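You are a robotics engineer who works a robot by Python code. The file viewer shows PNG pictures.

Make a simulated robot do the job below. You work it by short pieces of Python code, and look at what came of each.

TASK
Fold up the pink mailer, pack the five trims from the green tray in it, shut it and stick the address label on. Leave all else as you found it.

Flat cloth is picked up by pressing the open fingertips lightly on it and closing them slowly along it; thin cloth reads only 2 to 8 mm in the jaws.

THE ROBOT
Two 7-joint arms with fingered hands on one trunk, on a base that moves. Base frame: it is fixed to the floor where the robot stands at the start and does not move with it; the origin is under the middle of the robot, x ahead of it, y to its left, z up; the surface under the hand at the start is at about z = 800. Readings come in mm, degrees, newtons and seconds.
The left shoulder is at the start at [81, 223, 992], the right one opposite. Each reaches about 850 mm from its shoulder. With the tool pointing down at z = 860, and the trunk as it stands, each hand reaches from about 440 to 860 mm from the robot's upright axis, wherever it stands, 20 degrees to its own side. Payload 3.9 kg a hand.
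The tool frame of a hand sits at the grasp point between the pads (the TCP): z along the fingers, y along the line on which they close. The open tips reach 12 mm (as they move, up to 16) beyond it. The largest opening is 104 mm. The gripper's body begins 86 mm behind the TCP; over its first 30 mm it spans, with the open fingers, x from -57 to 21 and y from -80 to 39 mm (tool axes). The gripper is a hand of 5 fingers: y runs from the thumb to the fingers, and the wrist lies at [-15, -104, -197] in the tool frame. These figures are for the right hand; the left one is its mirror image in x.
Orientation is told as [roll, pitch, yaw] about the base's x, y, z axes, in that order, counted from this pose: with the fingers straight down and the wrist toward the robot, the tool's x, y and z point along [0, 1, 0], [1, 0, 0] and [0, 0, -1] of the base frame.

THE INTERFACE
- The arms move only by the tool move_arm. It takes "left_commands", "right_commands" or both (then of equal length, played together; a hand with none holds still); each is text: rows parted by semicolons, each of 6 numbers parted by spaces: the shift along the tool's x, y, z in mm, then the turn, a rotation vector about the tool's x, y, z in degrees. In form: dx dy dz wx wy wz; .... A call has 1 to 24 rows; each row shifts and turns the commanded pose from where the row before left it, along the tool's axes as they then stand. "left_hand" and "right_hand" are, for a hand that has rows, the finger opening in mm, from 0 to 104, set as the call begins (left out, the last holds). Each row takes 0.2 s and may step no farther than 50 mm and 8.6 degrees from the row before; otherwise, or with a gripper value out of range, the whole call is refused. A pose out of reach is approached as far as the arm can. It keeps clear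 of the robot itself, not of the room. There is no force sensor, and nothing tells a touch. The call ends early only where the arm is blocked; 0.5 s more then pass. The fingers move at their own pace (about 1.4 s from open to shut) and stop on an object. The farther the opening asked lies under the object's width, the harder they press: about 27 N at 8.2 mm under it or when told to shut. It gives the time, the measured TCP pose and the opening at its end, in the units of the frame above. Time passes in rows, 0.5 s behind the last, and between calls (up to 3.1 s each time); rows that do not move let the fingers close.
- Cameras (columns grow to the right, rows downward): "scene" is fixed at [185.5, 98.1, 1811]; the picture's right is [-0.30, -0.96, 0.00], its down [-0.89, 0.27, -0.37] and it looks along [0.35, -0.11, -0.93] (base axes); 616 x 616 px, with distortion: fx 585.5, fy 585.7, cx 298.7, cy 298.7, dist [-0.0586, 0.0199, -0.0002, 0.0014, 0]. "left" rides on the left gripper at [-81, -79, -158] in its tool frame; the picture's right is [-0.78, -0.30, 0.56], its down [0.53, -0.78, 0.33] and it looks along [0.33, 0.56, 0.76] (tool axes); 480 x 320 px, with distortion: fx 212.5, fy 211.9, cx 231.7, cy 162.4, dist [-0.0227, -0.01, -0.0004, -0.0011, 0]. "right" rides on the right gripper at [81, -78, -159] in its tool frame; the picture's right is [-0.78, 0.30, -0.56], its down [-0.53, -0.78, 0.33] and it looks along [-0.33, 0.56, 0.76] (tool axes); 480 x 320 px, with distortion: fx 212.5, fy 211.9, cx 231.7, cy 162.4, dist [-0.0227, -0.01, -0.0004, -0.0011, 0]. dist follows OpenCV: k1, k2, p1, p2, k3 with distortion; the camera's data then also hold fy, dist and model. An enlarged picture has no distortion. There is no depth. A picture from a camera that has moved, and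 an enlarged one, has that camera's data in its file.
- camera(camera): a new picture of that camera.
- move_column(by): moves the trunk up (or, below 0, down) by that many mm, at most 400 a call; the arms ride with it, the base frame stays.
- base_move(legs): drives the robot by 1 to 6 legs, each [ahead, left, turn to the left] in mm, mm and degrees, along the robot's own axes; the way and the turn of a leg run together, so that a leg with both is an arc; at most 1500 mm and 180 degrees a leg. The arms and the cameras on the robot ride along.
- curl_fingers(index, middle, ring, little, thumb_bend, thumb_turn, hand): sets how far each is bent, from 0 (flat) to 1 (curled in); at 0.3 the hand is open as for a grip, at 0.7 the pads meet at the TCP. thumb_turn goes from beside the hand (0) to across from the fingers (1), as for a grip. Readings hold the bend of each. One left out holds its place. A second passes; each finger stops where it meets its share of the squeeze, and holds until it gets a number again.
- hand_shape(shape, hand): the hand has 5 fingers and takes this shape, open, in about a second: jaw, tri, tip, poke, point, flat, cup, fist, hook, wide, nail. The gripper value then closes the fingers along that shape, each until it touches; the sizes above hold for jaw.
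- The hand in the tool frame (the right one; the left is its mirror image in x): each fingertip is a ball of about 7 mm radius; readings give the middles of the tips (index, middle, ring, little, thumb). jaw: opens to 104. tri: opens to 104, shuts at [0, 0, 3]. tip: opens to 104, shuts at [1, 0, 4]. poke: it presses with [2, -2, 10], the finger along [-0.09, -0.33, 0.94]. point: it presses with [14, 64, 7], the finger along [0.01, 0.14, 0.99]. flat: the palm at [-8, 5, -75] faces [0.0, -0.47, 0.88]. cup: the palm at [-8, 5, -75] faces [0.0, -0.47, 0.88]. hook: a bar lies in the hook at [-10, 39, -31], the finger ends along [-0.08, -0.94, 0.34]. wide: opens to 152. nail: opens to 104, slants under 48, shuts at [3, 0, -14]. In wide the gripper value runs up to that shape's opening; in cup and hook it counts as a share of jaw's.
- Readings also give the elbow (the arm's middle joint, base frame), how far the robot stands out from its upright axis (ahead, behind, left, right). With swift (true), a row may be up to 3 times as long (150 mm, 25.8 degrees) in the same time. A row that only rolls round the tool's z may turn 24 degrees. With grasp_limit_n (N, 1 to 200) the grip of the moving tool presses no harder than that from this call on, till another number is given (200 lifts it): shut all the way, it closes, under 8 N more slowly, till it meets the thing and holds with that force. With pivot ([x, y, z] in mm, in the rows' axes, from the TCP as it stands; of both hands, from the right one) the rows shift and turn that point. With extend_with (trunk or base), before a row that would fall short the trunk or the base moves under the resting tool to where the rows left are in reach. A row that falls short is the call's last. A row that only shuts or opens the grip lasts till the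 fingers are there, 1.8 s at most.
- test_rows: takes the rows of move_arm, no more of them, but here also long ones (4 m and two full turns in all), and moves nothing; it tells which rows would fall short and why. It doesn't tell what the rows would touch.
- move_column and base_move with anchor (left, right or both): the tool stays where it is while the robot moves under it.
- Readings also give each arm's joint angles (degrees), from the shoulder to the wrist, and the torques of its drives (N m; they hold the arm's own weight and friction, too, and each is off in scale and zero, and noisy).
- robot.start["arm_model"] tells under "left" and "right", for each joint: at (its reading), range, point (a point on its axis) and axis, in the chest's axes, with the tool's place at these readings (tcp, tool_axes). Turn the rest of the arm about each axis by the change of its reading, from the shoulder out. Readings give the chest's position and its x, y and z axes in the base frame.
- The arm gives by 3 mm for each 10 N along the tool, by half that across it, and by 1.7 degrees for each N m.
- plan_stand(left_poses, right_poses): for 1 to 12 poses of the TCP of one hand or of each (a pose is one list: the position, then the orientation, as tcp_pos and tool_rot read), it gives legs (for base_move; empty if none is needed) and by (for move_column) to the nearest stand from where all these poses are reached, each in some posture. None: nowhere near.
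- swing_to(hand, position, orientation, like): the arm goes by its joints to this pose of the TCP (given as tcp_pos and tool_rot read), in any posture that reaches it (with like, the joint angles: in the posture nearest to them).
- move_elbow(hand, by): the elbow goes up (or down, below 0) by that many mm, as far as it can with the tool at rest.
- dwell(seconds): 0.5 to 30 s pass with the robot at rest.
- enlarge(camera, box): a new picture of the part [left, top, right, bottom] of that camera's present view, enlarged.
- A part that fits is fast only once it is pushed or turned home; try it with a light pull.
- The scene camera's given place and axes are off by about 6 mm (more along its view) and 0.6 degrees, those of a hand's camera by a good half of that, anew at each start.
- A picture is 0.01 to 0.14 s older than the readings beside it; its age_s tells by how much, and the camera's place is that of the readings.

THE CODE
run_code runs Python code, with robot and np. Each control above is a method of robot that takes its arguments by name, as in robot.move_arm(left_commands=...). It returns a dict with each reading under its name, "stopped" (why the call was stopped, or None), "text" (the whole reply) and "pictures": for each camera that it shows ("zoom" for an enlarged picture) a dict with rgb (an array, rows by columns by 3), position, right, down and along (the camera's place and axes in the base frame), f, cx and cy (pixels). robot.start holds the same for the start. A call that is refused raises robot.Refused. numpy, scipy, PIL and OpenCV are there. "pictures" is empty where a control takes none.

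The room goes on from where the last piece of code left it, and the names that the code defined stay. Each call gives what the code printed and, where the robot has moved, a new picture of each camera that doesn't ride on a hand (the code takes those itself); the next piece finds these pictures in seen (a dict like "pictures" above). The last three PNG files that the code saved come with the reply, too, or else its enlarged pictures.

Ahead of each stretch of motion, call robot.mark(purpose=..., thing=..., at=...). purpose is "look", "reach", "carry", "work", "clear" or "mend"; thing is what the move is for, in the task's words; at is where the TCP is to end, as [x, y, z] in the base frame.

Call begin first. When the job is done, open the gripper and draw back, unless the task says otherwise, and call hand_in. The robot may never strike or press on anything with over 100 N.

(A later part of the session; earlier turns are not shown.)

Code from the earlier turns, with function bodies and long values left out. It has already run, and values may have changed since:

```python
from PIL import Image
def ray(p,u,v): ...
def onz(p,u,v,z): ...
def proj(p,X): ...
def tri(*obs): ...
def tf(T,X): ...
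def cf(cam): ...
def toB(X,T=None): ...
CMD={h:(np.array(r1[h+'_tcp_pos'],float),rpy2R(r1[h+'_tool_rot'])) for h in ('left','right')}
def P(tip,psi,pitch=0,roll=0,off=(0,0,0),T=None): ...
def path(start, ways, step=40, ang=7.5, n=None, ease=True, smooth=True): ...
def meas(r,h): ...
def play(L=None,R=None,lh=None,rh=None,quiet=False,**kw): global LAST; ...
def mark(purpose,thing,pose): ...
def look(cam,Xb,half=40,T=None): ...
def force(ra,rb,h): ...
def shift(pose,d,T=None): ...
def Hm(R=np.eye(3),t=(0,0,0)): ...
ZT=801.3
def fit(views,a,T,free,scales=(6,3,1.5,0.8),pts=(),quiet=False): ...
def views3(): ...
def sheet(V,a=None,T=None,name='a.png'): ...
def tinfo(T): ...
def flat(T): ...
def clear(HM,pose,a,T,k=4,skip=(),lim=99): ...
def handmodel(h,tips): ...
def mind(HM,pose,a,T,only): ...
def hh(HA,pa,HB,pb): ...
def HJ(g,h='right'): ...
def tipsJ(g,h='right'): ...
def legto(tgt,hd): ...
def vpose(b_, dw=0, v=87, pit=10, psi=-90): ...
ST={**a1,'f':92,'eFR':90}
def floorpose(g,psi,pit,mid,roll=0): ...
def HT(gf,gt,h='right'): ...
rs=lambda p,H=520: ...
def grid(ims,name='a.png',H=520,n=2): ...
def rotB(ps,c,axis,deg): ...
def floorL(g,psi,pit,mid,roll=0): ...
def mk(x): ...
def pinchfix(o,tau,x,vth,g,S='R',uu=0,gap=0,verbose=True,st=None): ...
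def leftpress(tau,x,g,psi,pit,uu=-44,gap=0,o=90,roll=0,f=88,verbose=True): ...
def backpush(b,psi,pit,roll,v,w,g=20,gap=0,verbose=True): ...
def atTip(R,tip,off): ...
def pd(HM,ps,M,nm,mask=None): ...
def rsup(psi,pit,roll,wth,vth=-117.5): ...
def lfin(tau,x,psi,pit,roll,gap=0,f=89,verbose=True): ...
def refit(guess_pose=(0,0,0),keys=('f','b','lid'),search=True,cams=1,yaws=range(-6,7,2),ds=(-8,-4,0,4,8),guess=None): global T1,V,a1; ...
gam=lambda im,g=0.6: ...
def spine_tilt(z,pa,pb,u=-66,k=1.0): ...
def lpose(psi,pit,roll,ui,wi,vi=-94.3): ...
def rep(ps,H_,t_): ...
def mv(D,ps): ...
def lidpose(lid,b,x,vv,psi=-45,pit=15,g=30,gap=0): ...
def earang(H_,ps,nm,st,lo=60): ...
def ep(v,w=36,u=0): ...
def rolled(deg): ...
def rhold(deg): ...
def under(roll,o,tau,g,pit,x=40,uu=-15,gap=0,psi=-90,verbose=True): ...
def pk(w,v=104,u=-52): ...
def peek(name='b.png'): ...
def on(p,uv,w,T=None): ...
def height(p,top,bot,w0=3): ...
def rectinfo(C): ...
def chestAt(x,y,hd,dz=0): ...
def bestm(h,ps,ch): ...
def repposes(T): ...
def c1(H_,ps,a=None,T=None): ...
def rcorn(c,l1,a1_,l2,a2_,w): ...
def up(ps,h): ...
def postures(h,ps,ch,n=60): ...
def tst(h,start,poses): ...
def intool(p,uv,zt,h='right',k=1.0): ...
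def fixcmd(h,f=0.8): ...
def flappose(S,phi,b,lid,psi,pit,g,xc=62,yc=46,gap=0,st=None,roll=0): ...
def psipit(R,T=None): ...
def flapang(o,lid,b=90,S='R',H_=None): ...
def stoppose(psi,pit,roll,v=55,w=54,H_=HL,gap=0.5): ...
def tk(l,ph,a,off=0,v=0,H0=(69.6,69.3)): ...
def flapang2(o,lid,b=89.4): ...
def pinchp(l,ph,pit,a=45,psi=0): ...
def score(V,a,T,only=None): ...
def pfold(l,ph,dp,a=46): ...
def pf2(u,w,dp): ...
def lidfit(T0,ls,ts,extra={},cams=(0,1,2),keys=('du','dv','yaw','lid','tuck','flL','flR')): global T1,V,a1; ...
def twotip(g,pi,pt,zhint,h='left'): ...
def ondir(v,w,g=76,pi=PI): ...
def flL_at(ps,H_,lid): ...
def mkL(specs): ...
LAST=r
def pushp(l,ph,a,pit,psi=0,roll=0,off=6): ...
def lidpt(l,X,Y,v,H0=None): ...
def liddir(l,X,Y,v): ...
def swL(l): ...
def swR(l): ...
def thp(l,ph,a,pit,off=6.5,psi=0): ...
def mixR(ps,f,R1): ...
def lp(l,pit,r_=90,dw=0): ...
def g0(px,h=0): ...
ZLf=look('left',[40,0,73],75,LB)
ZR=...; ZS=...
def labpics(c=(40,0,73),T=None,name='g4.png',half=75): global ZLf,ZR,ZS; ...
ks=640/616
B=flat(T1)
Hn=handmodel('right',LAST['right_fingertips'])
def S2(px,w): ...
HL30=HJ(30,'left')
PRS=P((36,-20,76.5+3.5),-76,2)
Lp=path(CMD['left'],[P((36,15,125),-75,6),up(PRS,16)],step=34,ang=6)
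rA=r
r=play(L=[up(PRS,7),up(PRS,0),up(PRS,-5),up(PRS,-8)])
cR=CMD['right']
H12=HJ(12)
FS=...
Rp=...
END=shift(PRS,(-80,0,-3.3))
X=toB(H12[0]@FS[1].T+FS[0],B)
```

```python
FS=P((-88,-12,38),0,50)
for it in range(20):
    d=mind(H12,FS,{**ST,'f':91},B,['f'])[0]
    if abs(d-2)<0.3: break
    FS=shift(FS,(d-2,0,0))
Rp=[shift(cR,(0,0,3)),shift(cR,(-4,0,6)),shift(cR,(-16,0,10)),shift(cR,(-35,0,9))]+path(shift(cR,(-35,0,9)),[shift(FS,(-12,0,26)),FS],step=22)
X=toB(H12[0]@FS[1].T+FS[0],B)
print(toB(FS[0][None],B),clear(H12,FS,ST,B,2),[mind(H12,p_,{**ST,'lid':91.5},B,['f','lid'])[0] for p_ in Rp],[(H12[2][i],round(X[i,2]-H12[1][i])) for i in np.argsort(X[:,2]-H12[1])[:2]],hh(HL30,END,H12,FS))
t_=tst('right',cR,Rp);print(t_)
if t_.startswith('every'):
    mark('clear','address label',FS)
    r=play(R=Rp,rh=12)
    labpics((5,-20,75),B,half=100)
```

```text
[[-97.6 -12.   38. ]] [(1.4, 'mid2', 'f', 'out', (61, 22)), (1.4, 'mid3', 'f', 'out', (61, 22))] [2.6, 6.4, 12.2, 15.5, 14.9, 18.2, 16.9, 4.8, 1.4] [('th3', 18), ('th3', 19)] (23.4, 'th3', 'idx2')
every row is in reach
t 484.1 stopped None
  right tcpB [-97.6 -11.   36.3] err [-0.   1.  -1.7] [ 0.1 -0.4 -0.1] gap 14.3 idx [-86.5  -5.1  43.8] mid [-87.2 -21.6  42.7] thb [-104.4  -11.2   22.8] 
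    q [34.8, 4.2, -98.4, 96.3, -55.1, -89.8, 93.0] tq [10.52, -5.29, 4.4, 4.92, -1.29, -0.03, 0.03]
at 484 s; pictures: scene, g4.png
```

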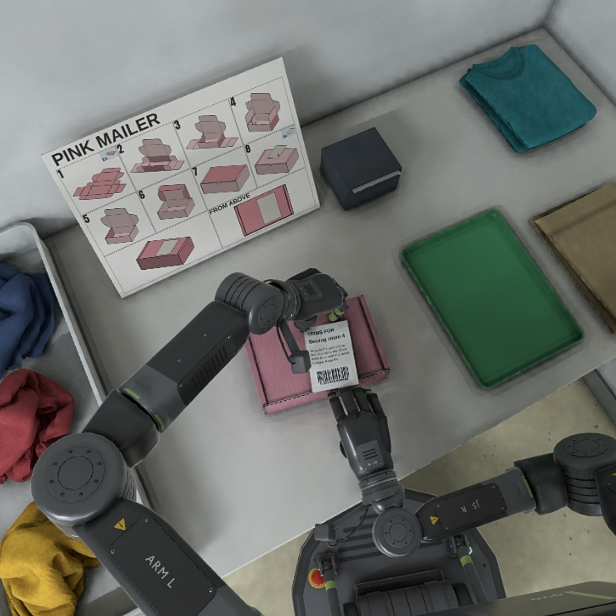

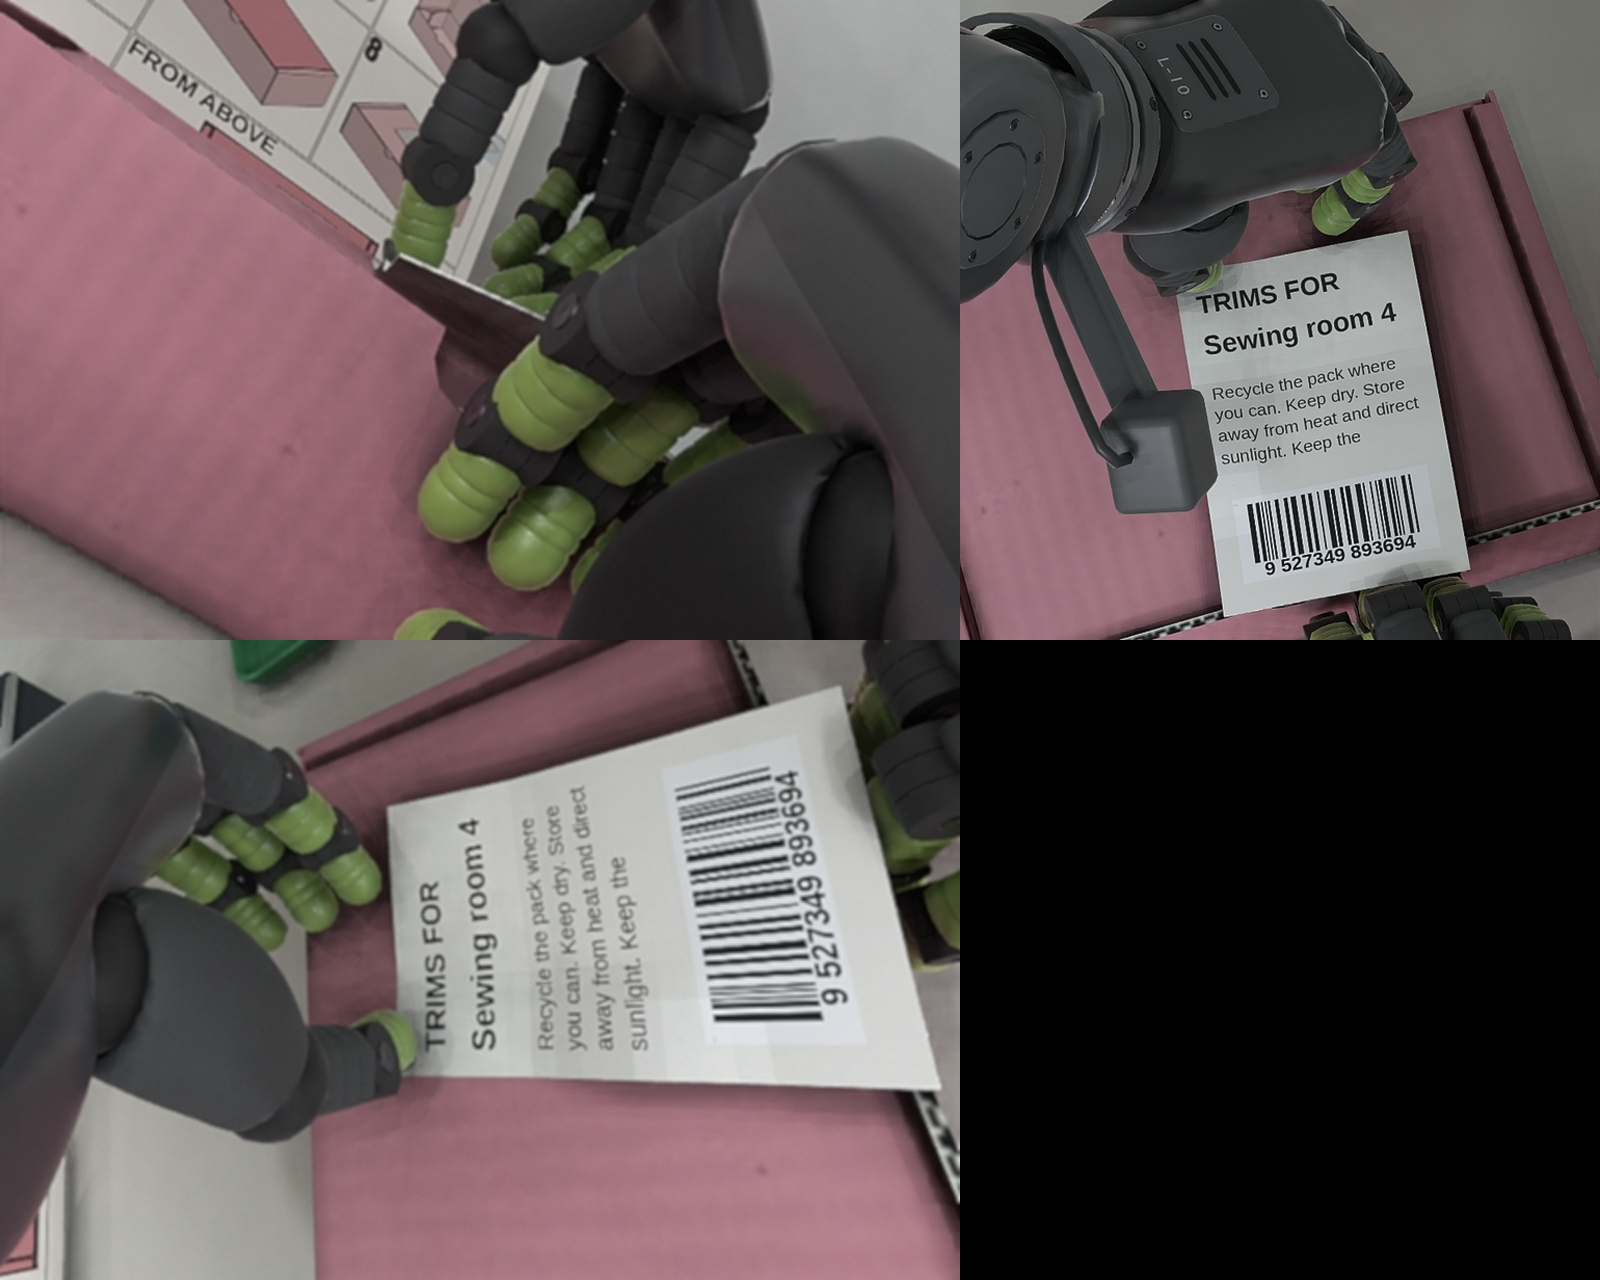

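```python
V=views3();a1,T1=fit(V[:1],{**ST,'b':91,'lid':91.5},B@Hm(t=(-5,-2,2.2)),['du','dv','yaw'],scales=(3,1.5,0.8));tinfo(T1)
a1,T1=fit(V[:2],a1,T1,['du','dv','yaw','b','f'],scales=(1.2,0.8));tinfo(T1);sheet(V,a1,T1)
Bn=flat(T1)
for nm,o in {'FR':[(ZS,448/ks,231/ks),(ZLf,388/2,166/2)],'NR':[(ZS,510/ks,570/ks),(ZLf,840/2,46/2)],'NL':[(ZS,264/ks,615/ks),(ZLf,941/2,448/2)]}.items():
    X,e=tri(*o);print(nm,toB(X[None],Bn)[0].round(1),e)
print(force(rA,LAST,'left'),LAST['left_fingertips'])
```

```text
{'du': -2.8, 'dv': 1.2, 'yaw': -1.0} inl 0.59
pose in B [-7.8 -0.8  2.2] [ 0.  0. -1.]
{'du': 0.2, 'dv': -0.2, 'yaw': -0.0, 'b': 90.9, 'f': 92.3} inl 0.5
pose in B [-7.6 -1.   2.2] [ 0.   0.  -1.1]
FR [ 28.2 -64.5  84.4] [0.0, 0.0]
NR [-81.  -48.1  90.9] [1.0, 1.0]
NL [-70.3  24.8  73.9] [0.9, 0.9]
[-2.  -2.3 18.3] [[-6.1, 21.9, 3.6], [11.2, 20.6, 4.2], [28.7, 22.1, 0.6], [43.0, 25.2, -11.7], [2.5, -24.0, 3.2]]
at 484 s; pictures: a.png
```

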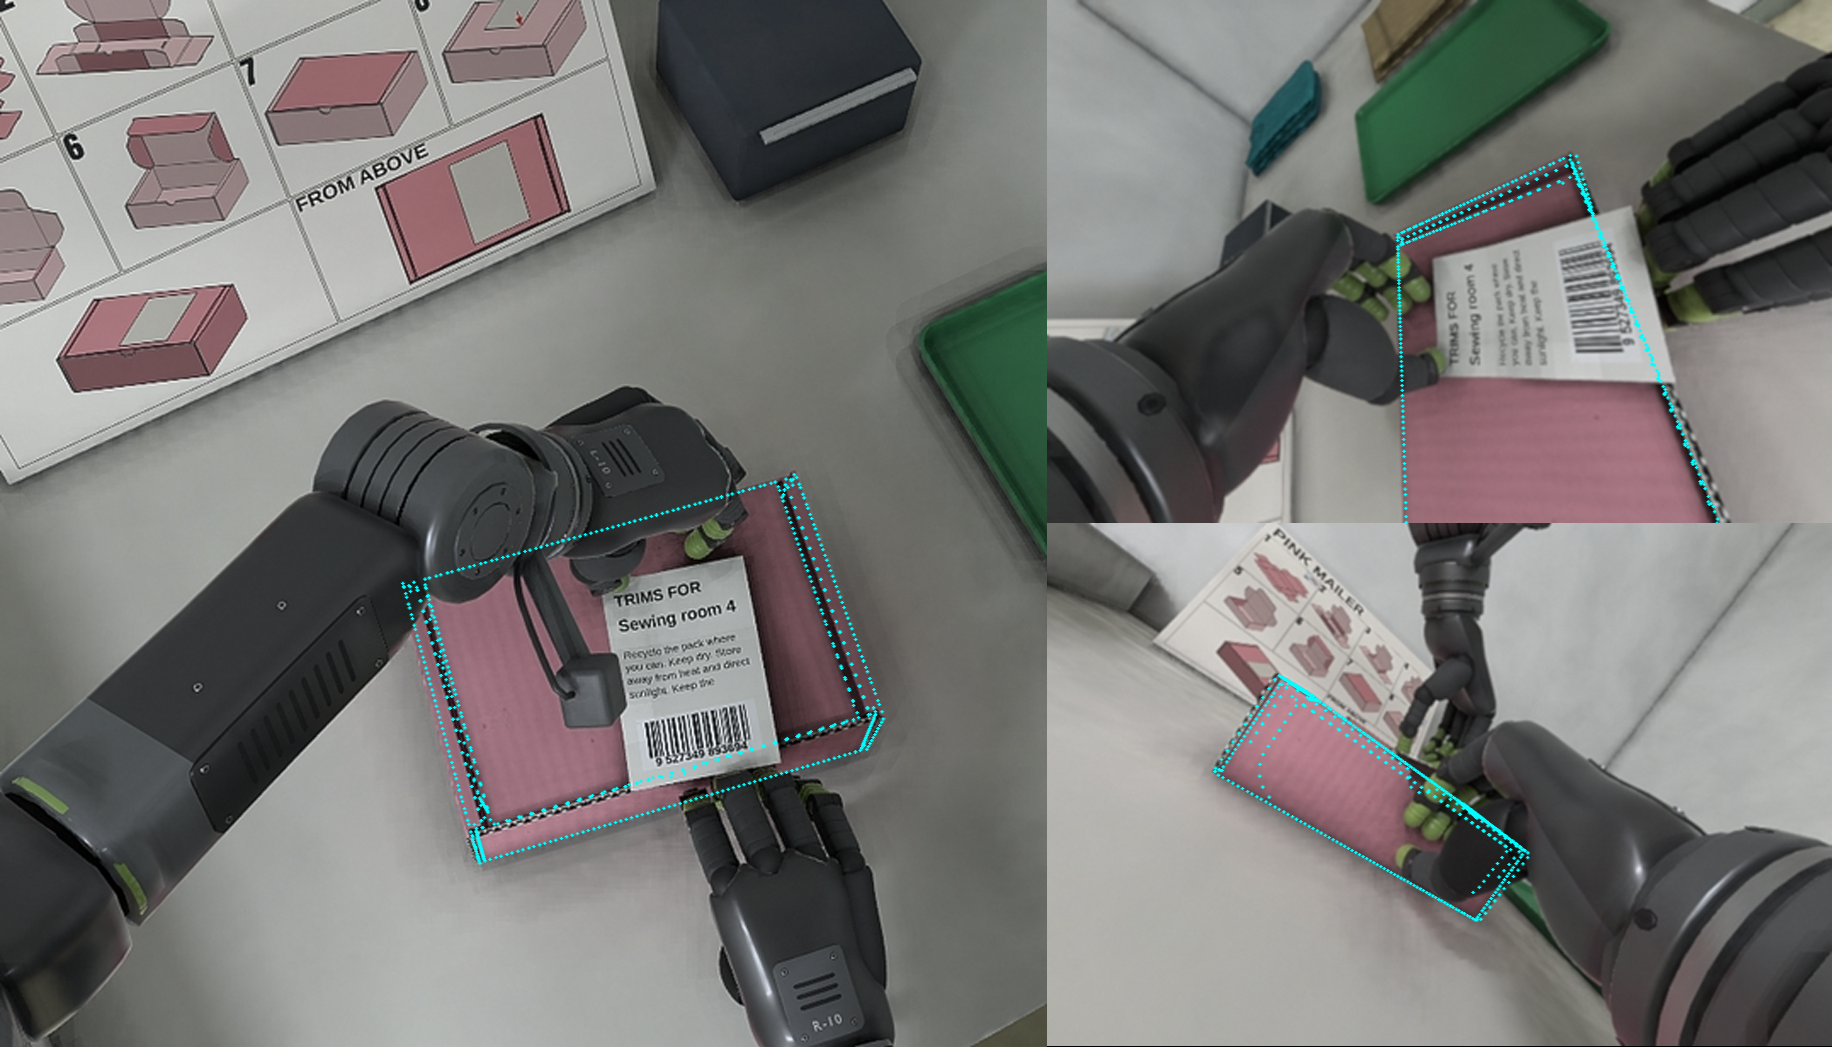

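```python
B=Bn;ST.update(b=91,f=92,lid=91.5)
ZR=look('right',[-70,0,75],32);ZS=look('scene',[-25,-20,78],80);ZLf=look('left',[20,-10,72],42);ZL2=look('left',[-70,-25,80],42)
im=np.vstack([np.hstack([rs(ZR['rgb'],640),rs(ZS['rgb'],640),np.zeros((640,320,3),np.uint8)]),np.hstack([rs(ZLf['rgb'],640),rs(ZL2['rgb'],640)])]);Image.fromarray(im).save('g4.png')
```

```text
at 484 s; pictures: g4.png
```

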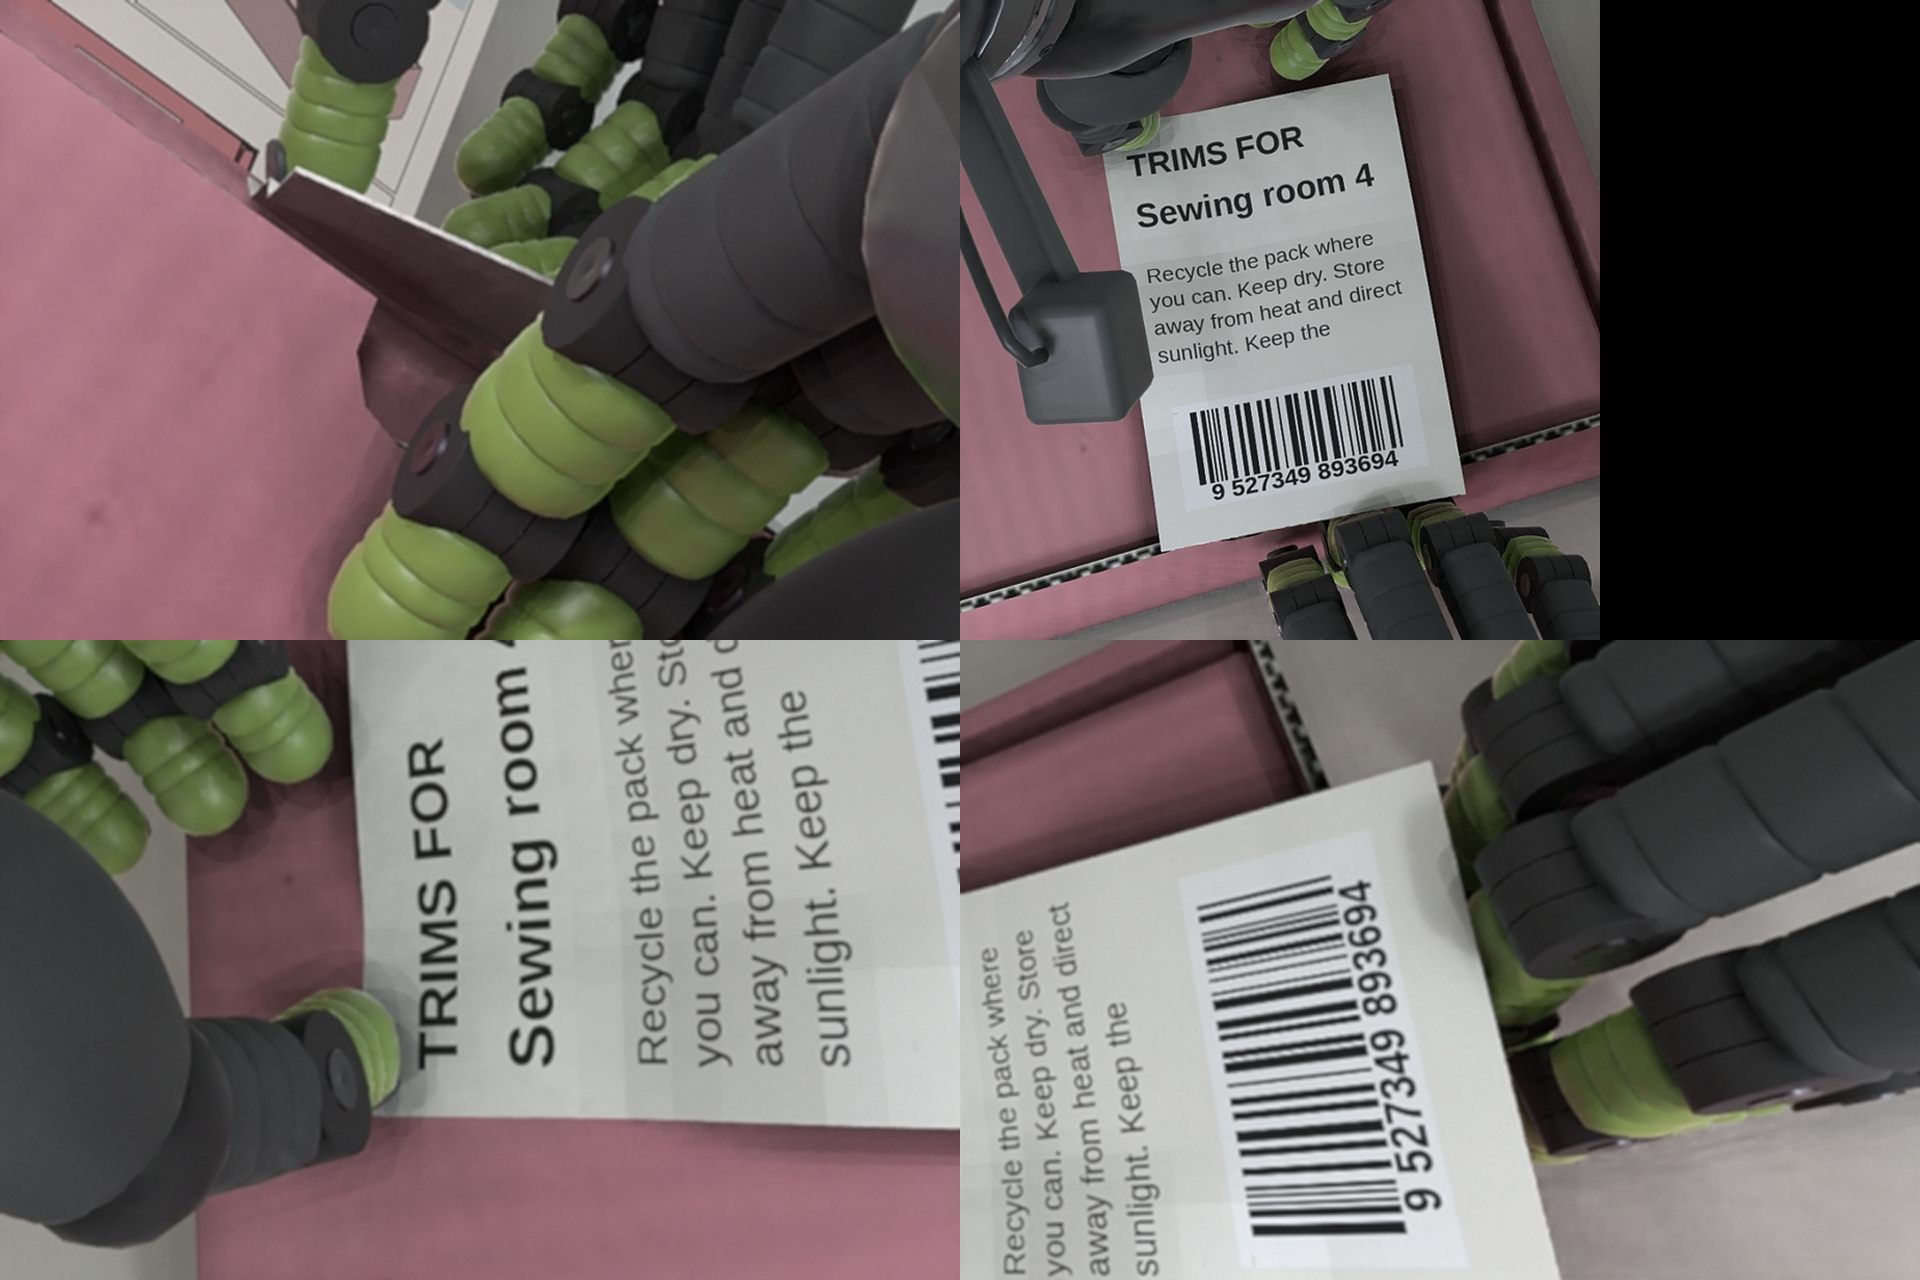

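```python
def plane2(p,a_,b_):
    c,r1=ray(p,*a_);_,r2=ray(p,*b_);n=np.cross(r1,r2);return n/np.linalg.norm(n),c
n,c=plane2(ZR,(296/2,168/2),(555/2,285/2));E=[]
for px in ((202,551),(353,522.5),(505,494)):
    o,d=ray(ZS,px[0]/ks,px[1]/ks);X=o+d*((c-o)@n)/(d@n);E.append(toB(X[None],B)[0]);print(E[-1].round(1))
E=np.array(E);print(np.linalg.norm(E[0]-E[2]),toB(tri((ZR,148,84),(ZS,202/ks,551/ks))[0][None],B))
ex=(E[0]-E[2])/np.linalg.norm(E[0]-E[2]);print(np.degrees(np.arctan2(-ex[0],ex[1])),np.degrees(np.arcsin(ex[2])))
mr=meas(LAST,'right');print(toB(mr[0][None],B),toB(CMD['right'][0][None],B),clear(handmodel('right',LAST['right_fingertips']),mr,ST,B,2))
```

```text
[-71.2  25.9  76.6]
[-76.5 -10.7  84.2]
[-81.9 -47.1  91.8]
75.39575213160643 [[-71.3  25.7  76.8]]
-8.319516960462032 -11.606594686359173
[[-89.8 -11.7  36.3]] [[-89.7 -12.7  38. ]] [(-4.1, 'mid2', 'f', 'out', (58, 21)), (-4.1, 'mid3', 'f', 'out', (58, 21))]
at 484 s; pictures: none, as the robot has not moved
```

```python
import inspect
np.set_printoptions(precision=2,suppress=True)
labpics((-15,-15,78),B,'h1.png',95)
a=cf('right');b=cf('left');s=cf('scene')
Image.fromarray(np.vstack([rs(a['rgb'],640),rs(b['rgb'],640)])).save('h2.png')
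print(LAST['text'])
```

```text
time_s: 484.1
left_tcp_pos: [499.8, -32.9, 882.7]
left_tool_rot: [0.1, -2.0, -75.2]
left_finger_gap: 30.6
left_shape: jaw
left_bend: [0.59, 0.59, 0.59, 0.58, 0.58, 1.0]
left_fingertips: [[-6.1, 21.9, 3.6], [11.2, 20.6, 4.2], [28.7, 22.1, 0.6], [43.0, 25.2, -11.7], [2.5, -24.0, 3.2]]
left_joint angles: [82.8, 43.2, -97.6, 88.9, 103.6, -40.9, -31.7]
left_joint torques: [7.05, 3.34, 0.75, -2.91, -0.99, -0.99, -0.42]
left_elbow: [301.2, 300.6, 1152.5]
right_tcp_pos: [367.2, -21.8, 837.6]
right_tool_rot: [0.2, -50.4, 0.3]
right_finger_gap: 14.3
right_shape: jaw
right_bend: [0.66, 0.66, 0.65, 0.66, 0.64, 1.0]
right_fingertips: [[6.0, 12.9, 3.8], [-10.5, 11.6, 4.0], [-26.9, 14.2, 0.4], [-43.0, 14.9, -11.9], [-0.2, -14.7, 3.4]]
right_joint angles: [34.8, 4.2, -98.4, 96.3, -55.1, -89.8, 93.0]
right_joint torques: [10.52, -5.29, 4.4, 4.92, -1.29, -0.03, 0.03]
right_elbow: [142.1, -340.6, 909.9]
right joints allow a turn about the tool's z of: [40.0, -140.0]
trunk travel left (down, up): [-306.0, 85.0]
robot x, y, heading: [-22.7, -87.6, -7.7]
stands out: [578.0, 364.0, 505.0, 287.0]
chest position: [-44.6, -85.4, 1193.2]
chest axes: [[0.9907, -0.1337, -0.0262], [0.1337, 0.991, 0.0], [0.0259, -0.0035, 0.9997]]
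at 484 s; pictures: h1.png, h2.png
```

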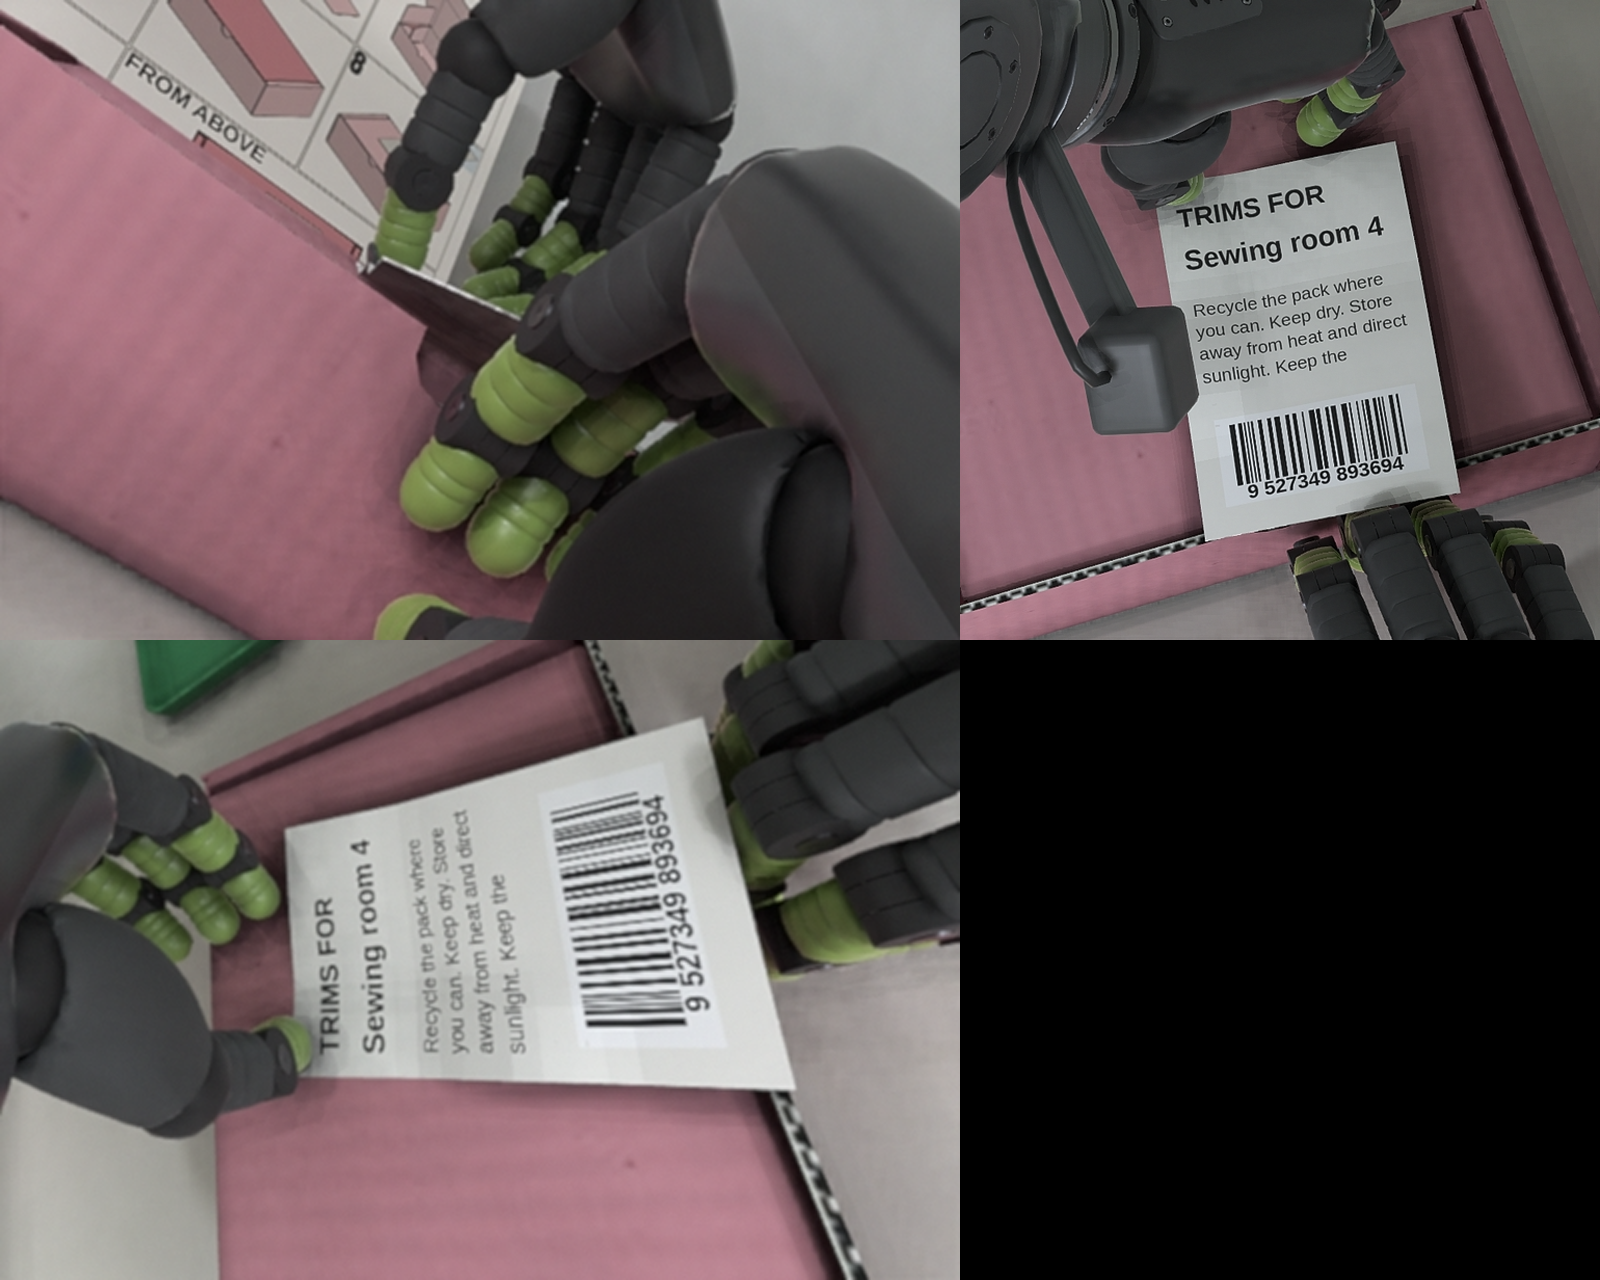

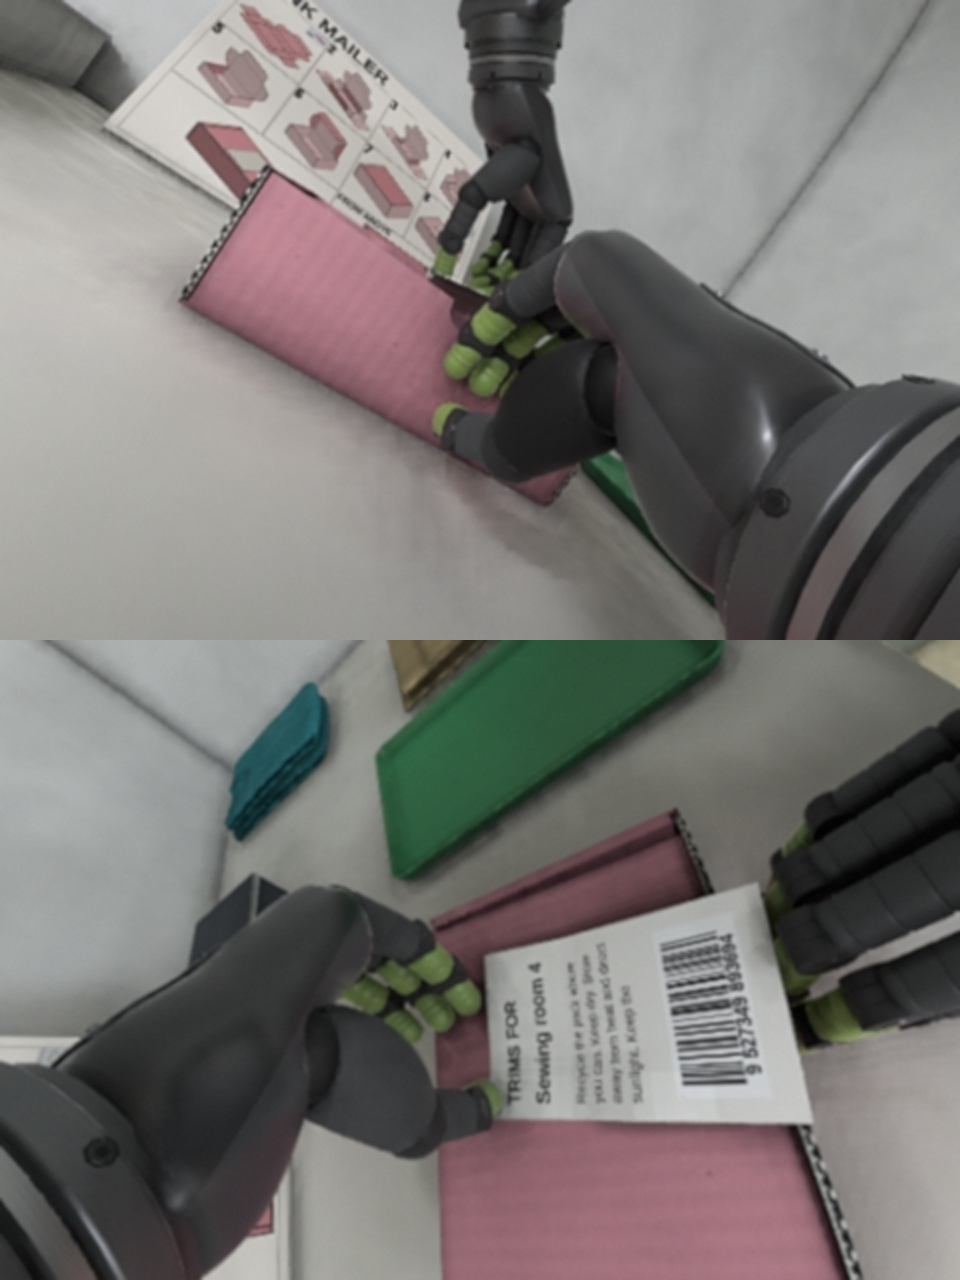

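```python
PG=P((-112,-21,99),-8,62,-11)
w1=P((-110,-14,46),0,51,0)
w2=P((-116,-18,72),-4,56,-5)
ps=path(CMD['right'],[w1,w2,PG],step=22,ang=6)
print(len(ps),tst('right',CMD['right'],ps))
mark('mend','address label',PG)
r=play(R=ps[:2],quiet=True) if False else None
r=play(R=ps,rh=26)
labpics((-30,-20,80),B,'h1.png',95)
```

```text
5 every row is in reach
t 485.9 stopped None
  right tcpB [-114.71  -20.56   96.4 ] err [-2.71  0.44 -2.6 ] [-0.15 -0.05 -0.29] gap 28.1 idx [-100.76  -13.64  110.35] mid [-102.97  -29.5   113.91] thb [-122.13  -24.82   77.32] 
    q [28.3, 0.4, -95.3, 97.5, -72.8, -96.5, 73.8] tq [8.65, -5.56, 3.22, 6.13, -1.23, 0.15, 0.09]
at 486 s; pictures: scene, h1.png
```

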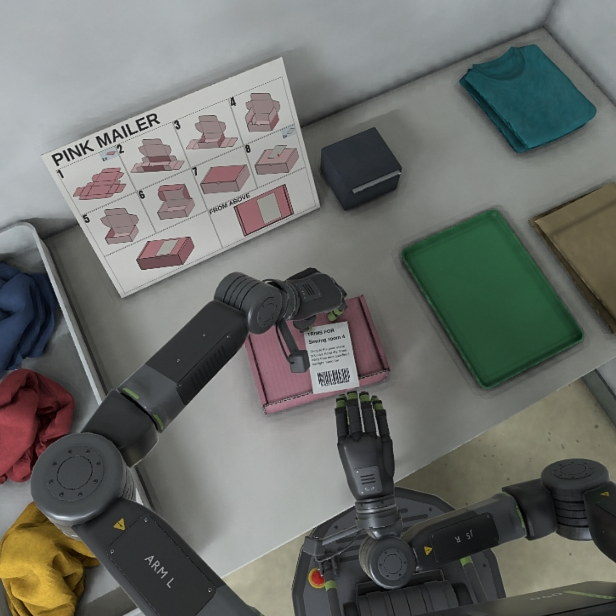

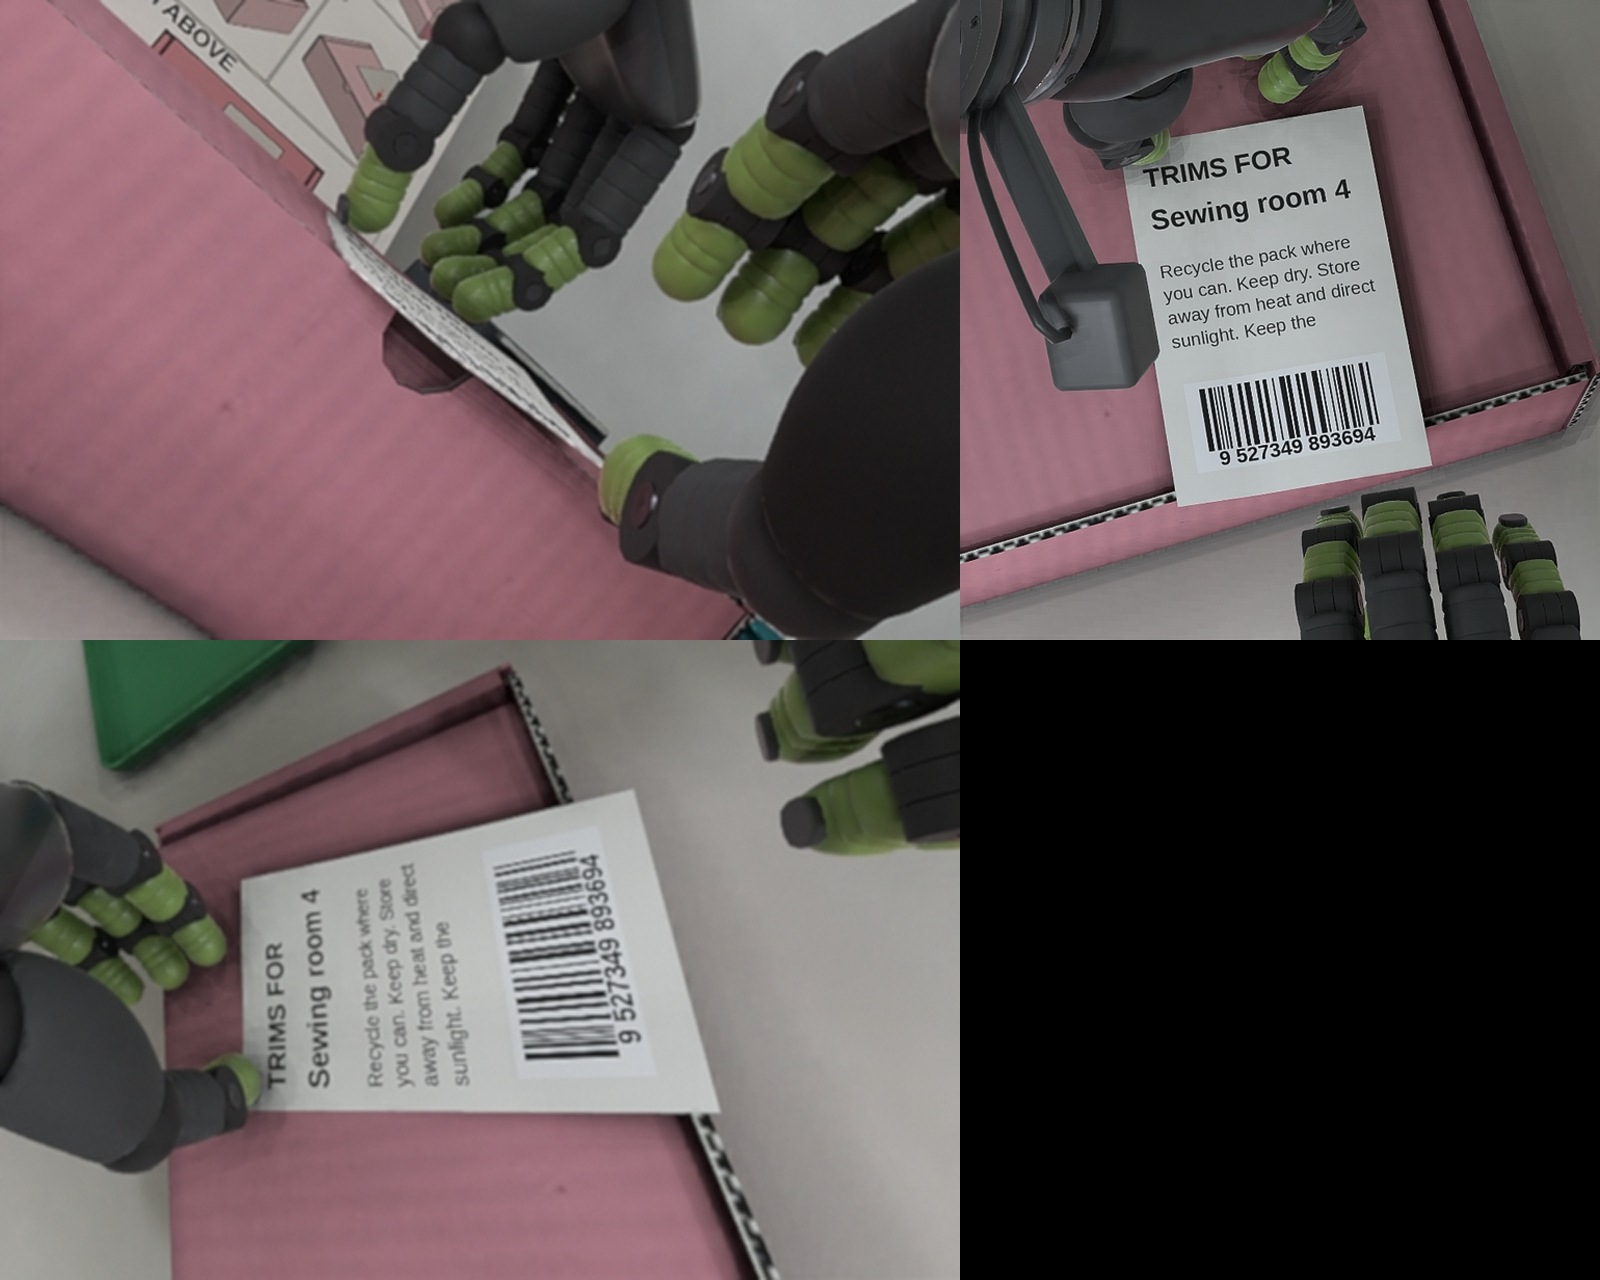

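```python
def labc(pairs):
    out={}
    for k,(sx,sy,lx,ly) in pairs.items():
        X,e=tri((ZS,(sx-960)/ks,sy/ks),(ZLf,lx/2,(ly-640)/2));out[k]=toB(X);print(k,toB(X),e)
    return out
C=labc({'NL':(1178,506,719,1112),'NR':(1432,466,634,790),'FR':(1363,106,241,881)})
print(np.linalg.norm(C['NL']-C['NR']),np.linalg.norm(C['FR']-C['NR']))
# where do the right fingertips project in the pictures
p,R=meas(LAST,'right')
for t in LAST['right_fingertips']:
    X=p+R@np.array(t);print(toB(X),proj(ZS,X)[0]*ks+[960,0],proj(ZLf,X)[0]*2+[0,640],proj(ZR,X)[0]*2)
for k,v in C.items(): print(k,proj(ZR,tf(B,v))[0]*2)
```

```text
NL [-71.05  23.71  64.38] [0.3, 0.3]
NR [-81.97 -51.18  72.29] [0.8, 0.8]
FR [ 29.9  -65.3   76.49] [0.8, 0.8]
76.09110824059361 112.83653846940337
[-100.76  -13.64  110.35] [1340.63  531.93] [860.24 817.92] [680.03 276.87]
[-102.97  -29.5   113.91] [1397.81  520.76] [828.73 724.95] [747.47 318.89]
[-107.96  -45.48  119.51] [1459.64  517.22] [822.59 621.55] [826.13 355.55]
[-120.19  -56.68  129.31] [1516.29  540.08] [899.52 487.67] [926.04 371.79]
[-122.13  -24.82   77.32] [1392.89  616.39] [934.96 806.36] [644.04 492.88]
NL [328.87 292.28]
NR [629.14 503.81]
FR [525.21 367.44]
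at 486 s; pictures: none, as the robot has not moved
```

```python
Z1=look('right',(-75,-15,74),42,B)
Z2=look('left',(-72,-15,72),50,B)
Image.fromarray(np.vstack([rs(Z1['rgb'],900),rs(Z2['rgb'],900)])).save('h1.png')
print(Z1['position'],toB(Z1['position']),toB(Z2['position']),toB(ZS['position']))
print(ST)
```

```text
[177.4   74.72 883.82] [-280.45   83.06   82.52] [-56.7   36.23 237.48] [-270.94  104.55 1006.6 ]
{'f': 92, 'b': 91, 'lid': 91.5, 'tuck': 88, 'flL': 88, 'flR': 88, 'eFL': 90, 'eFR': 90, 'eBL': 90, 'eBR': 90, 'oL': 90, 'oR': 90, 'sL': 0, 'sR': 0, 'iL': 0, 'iR': 0, 'tR': 180, 'dR': 0, 'tL': 180, 'dL': 0}
at 486 s; pictures: h1.png
```

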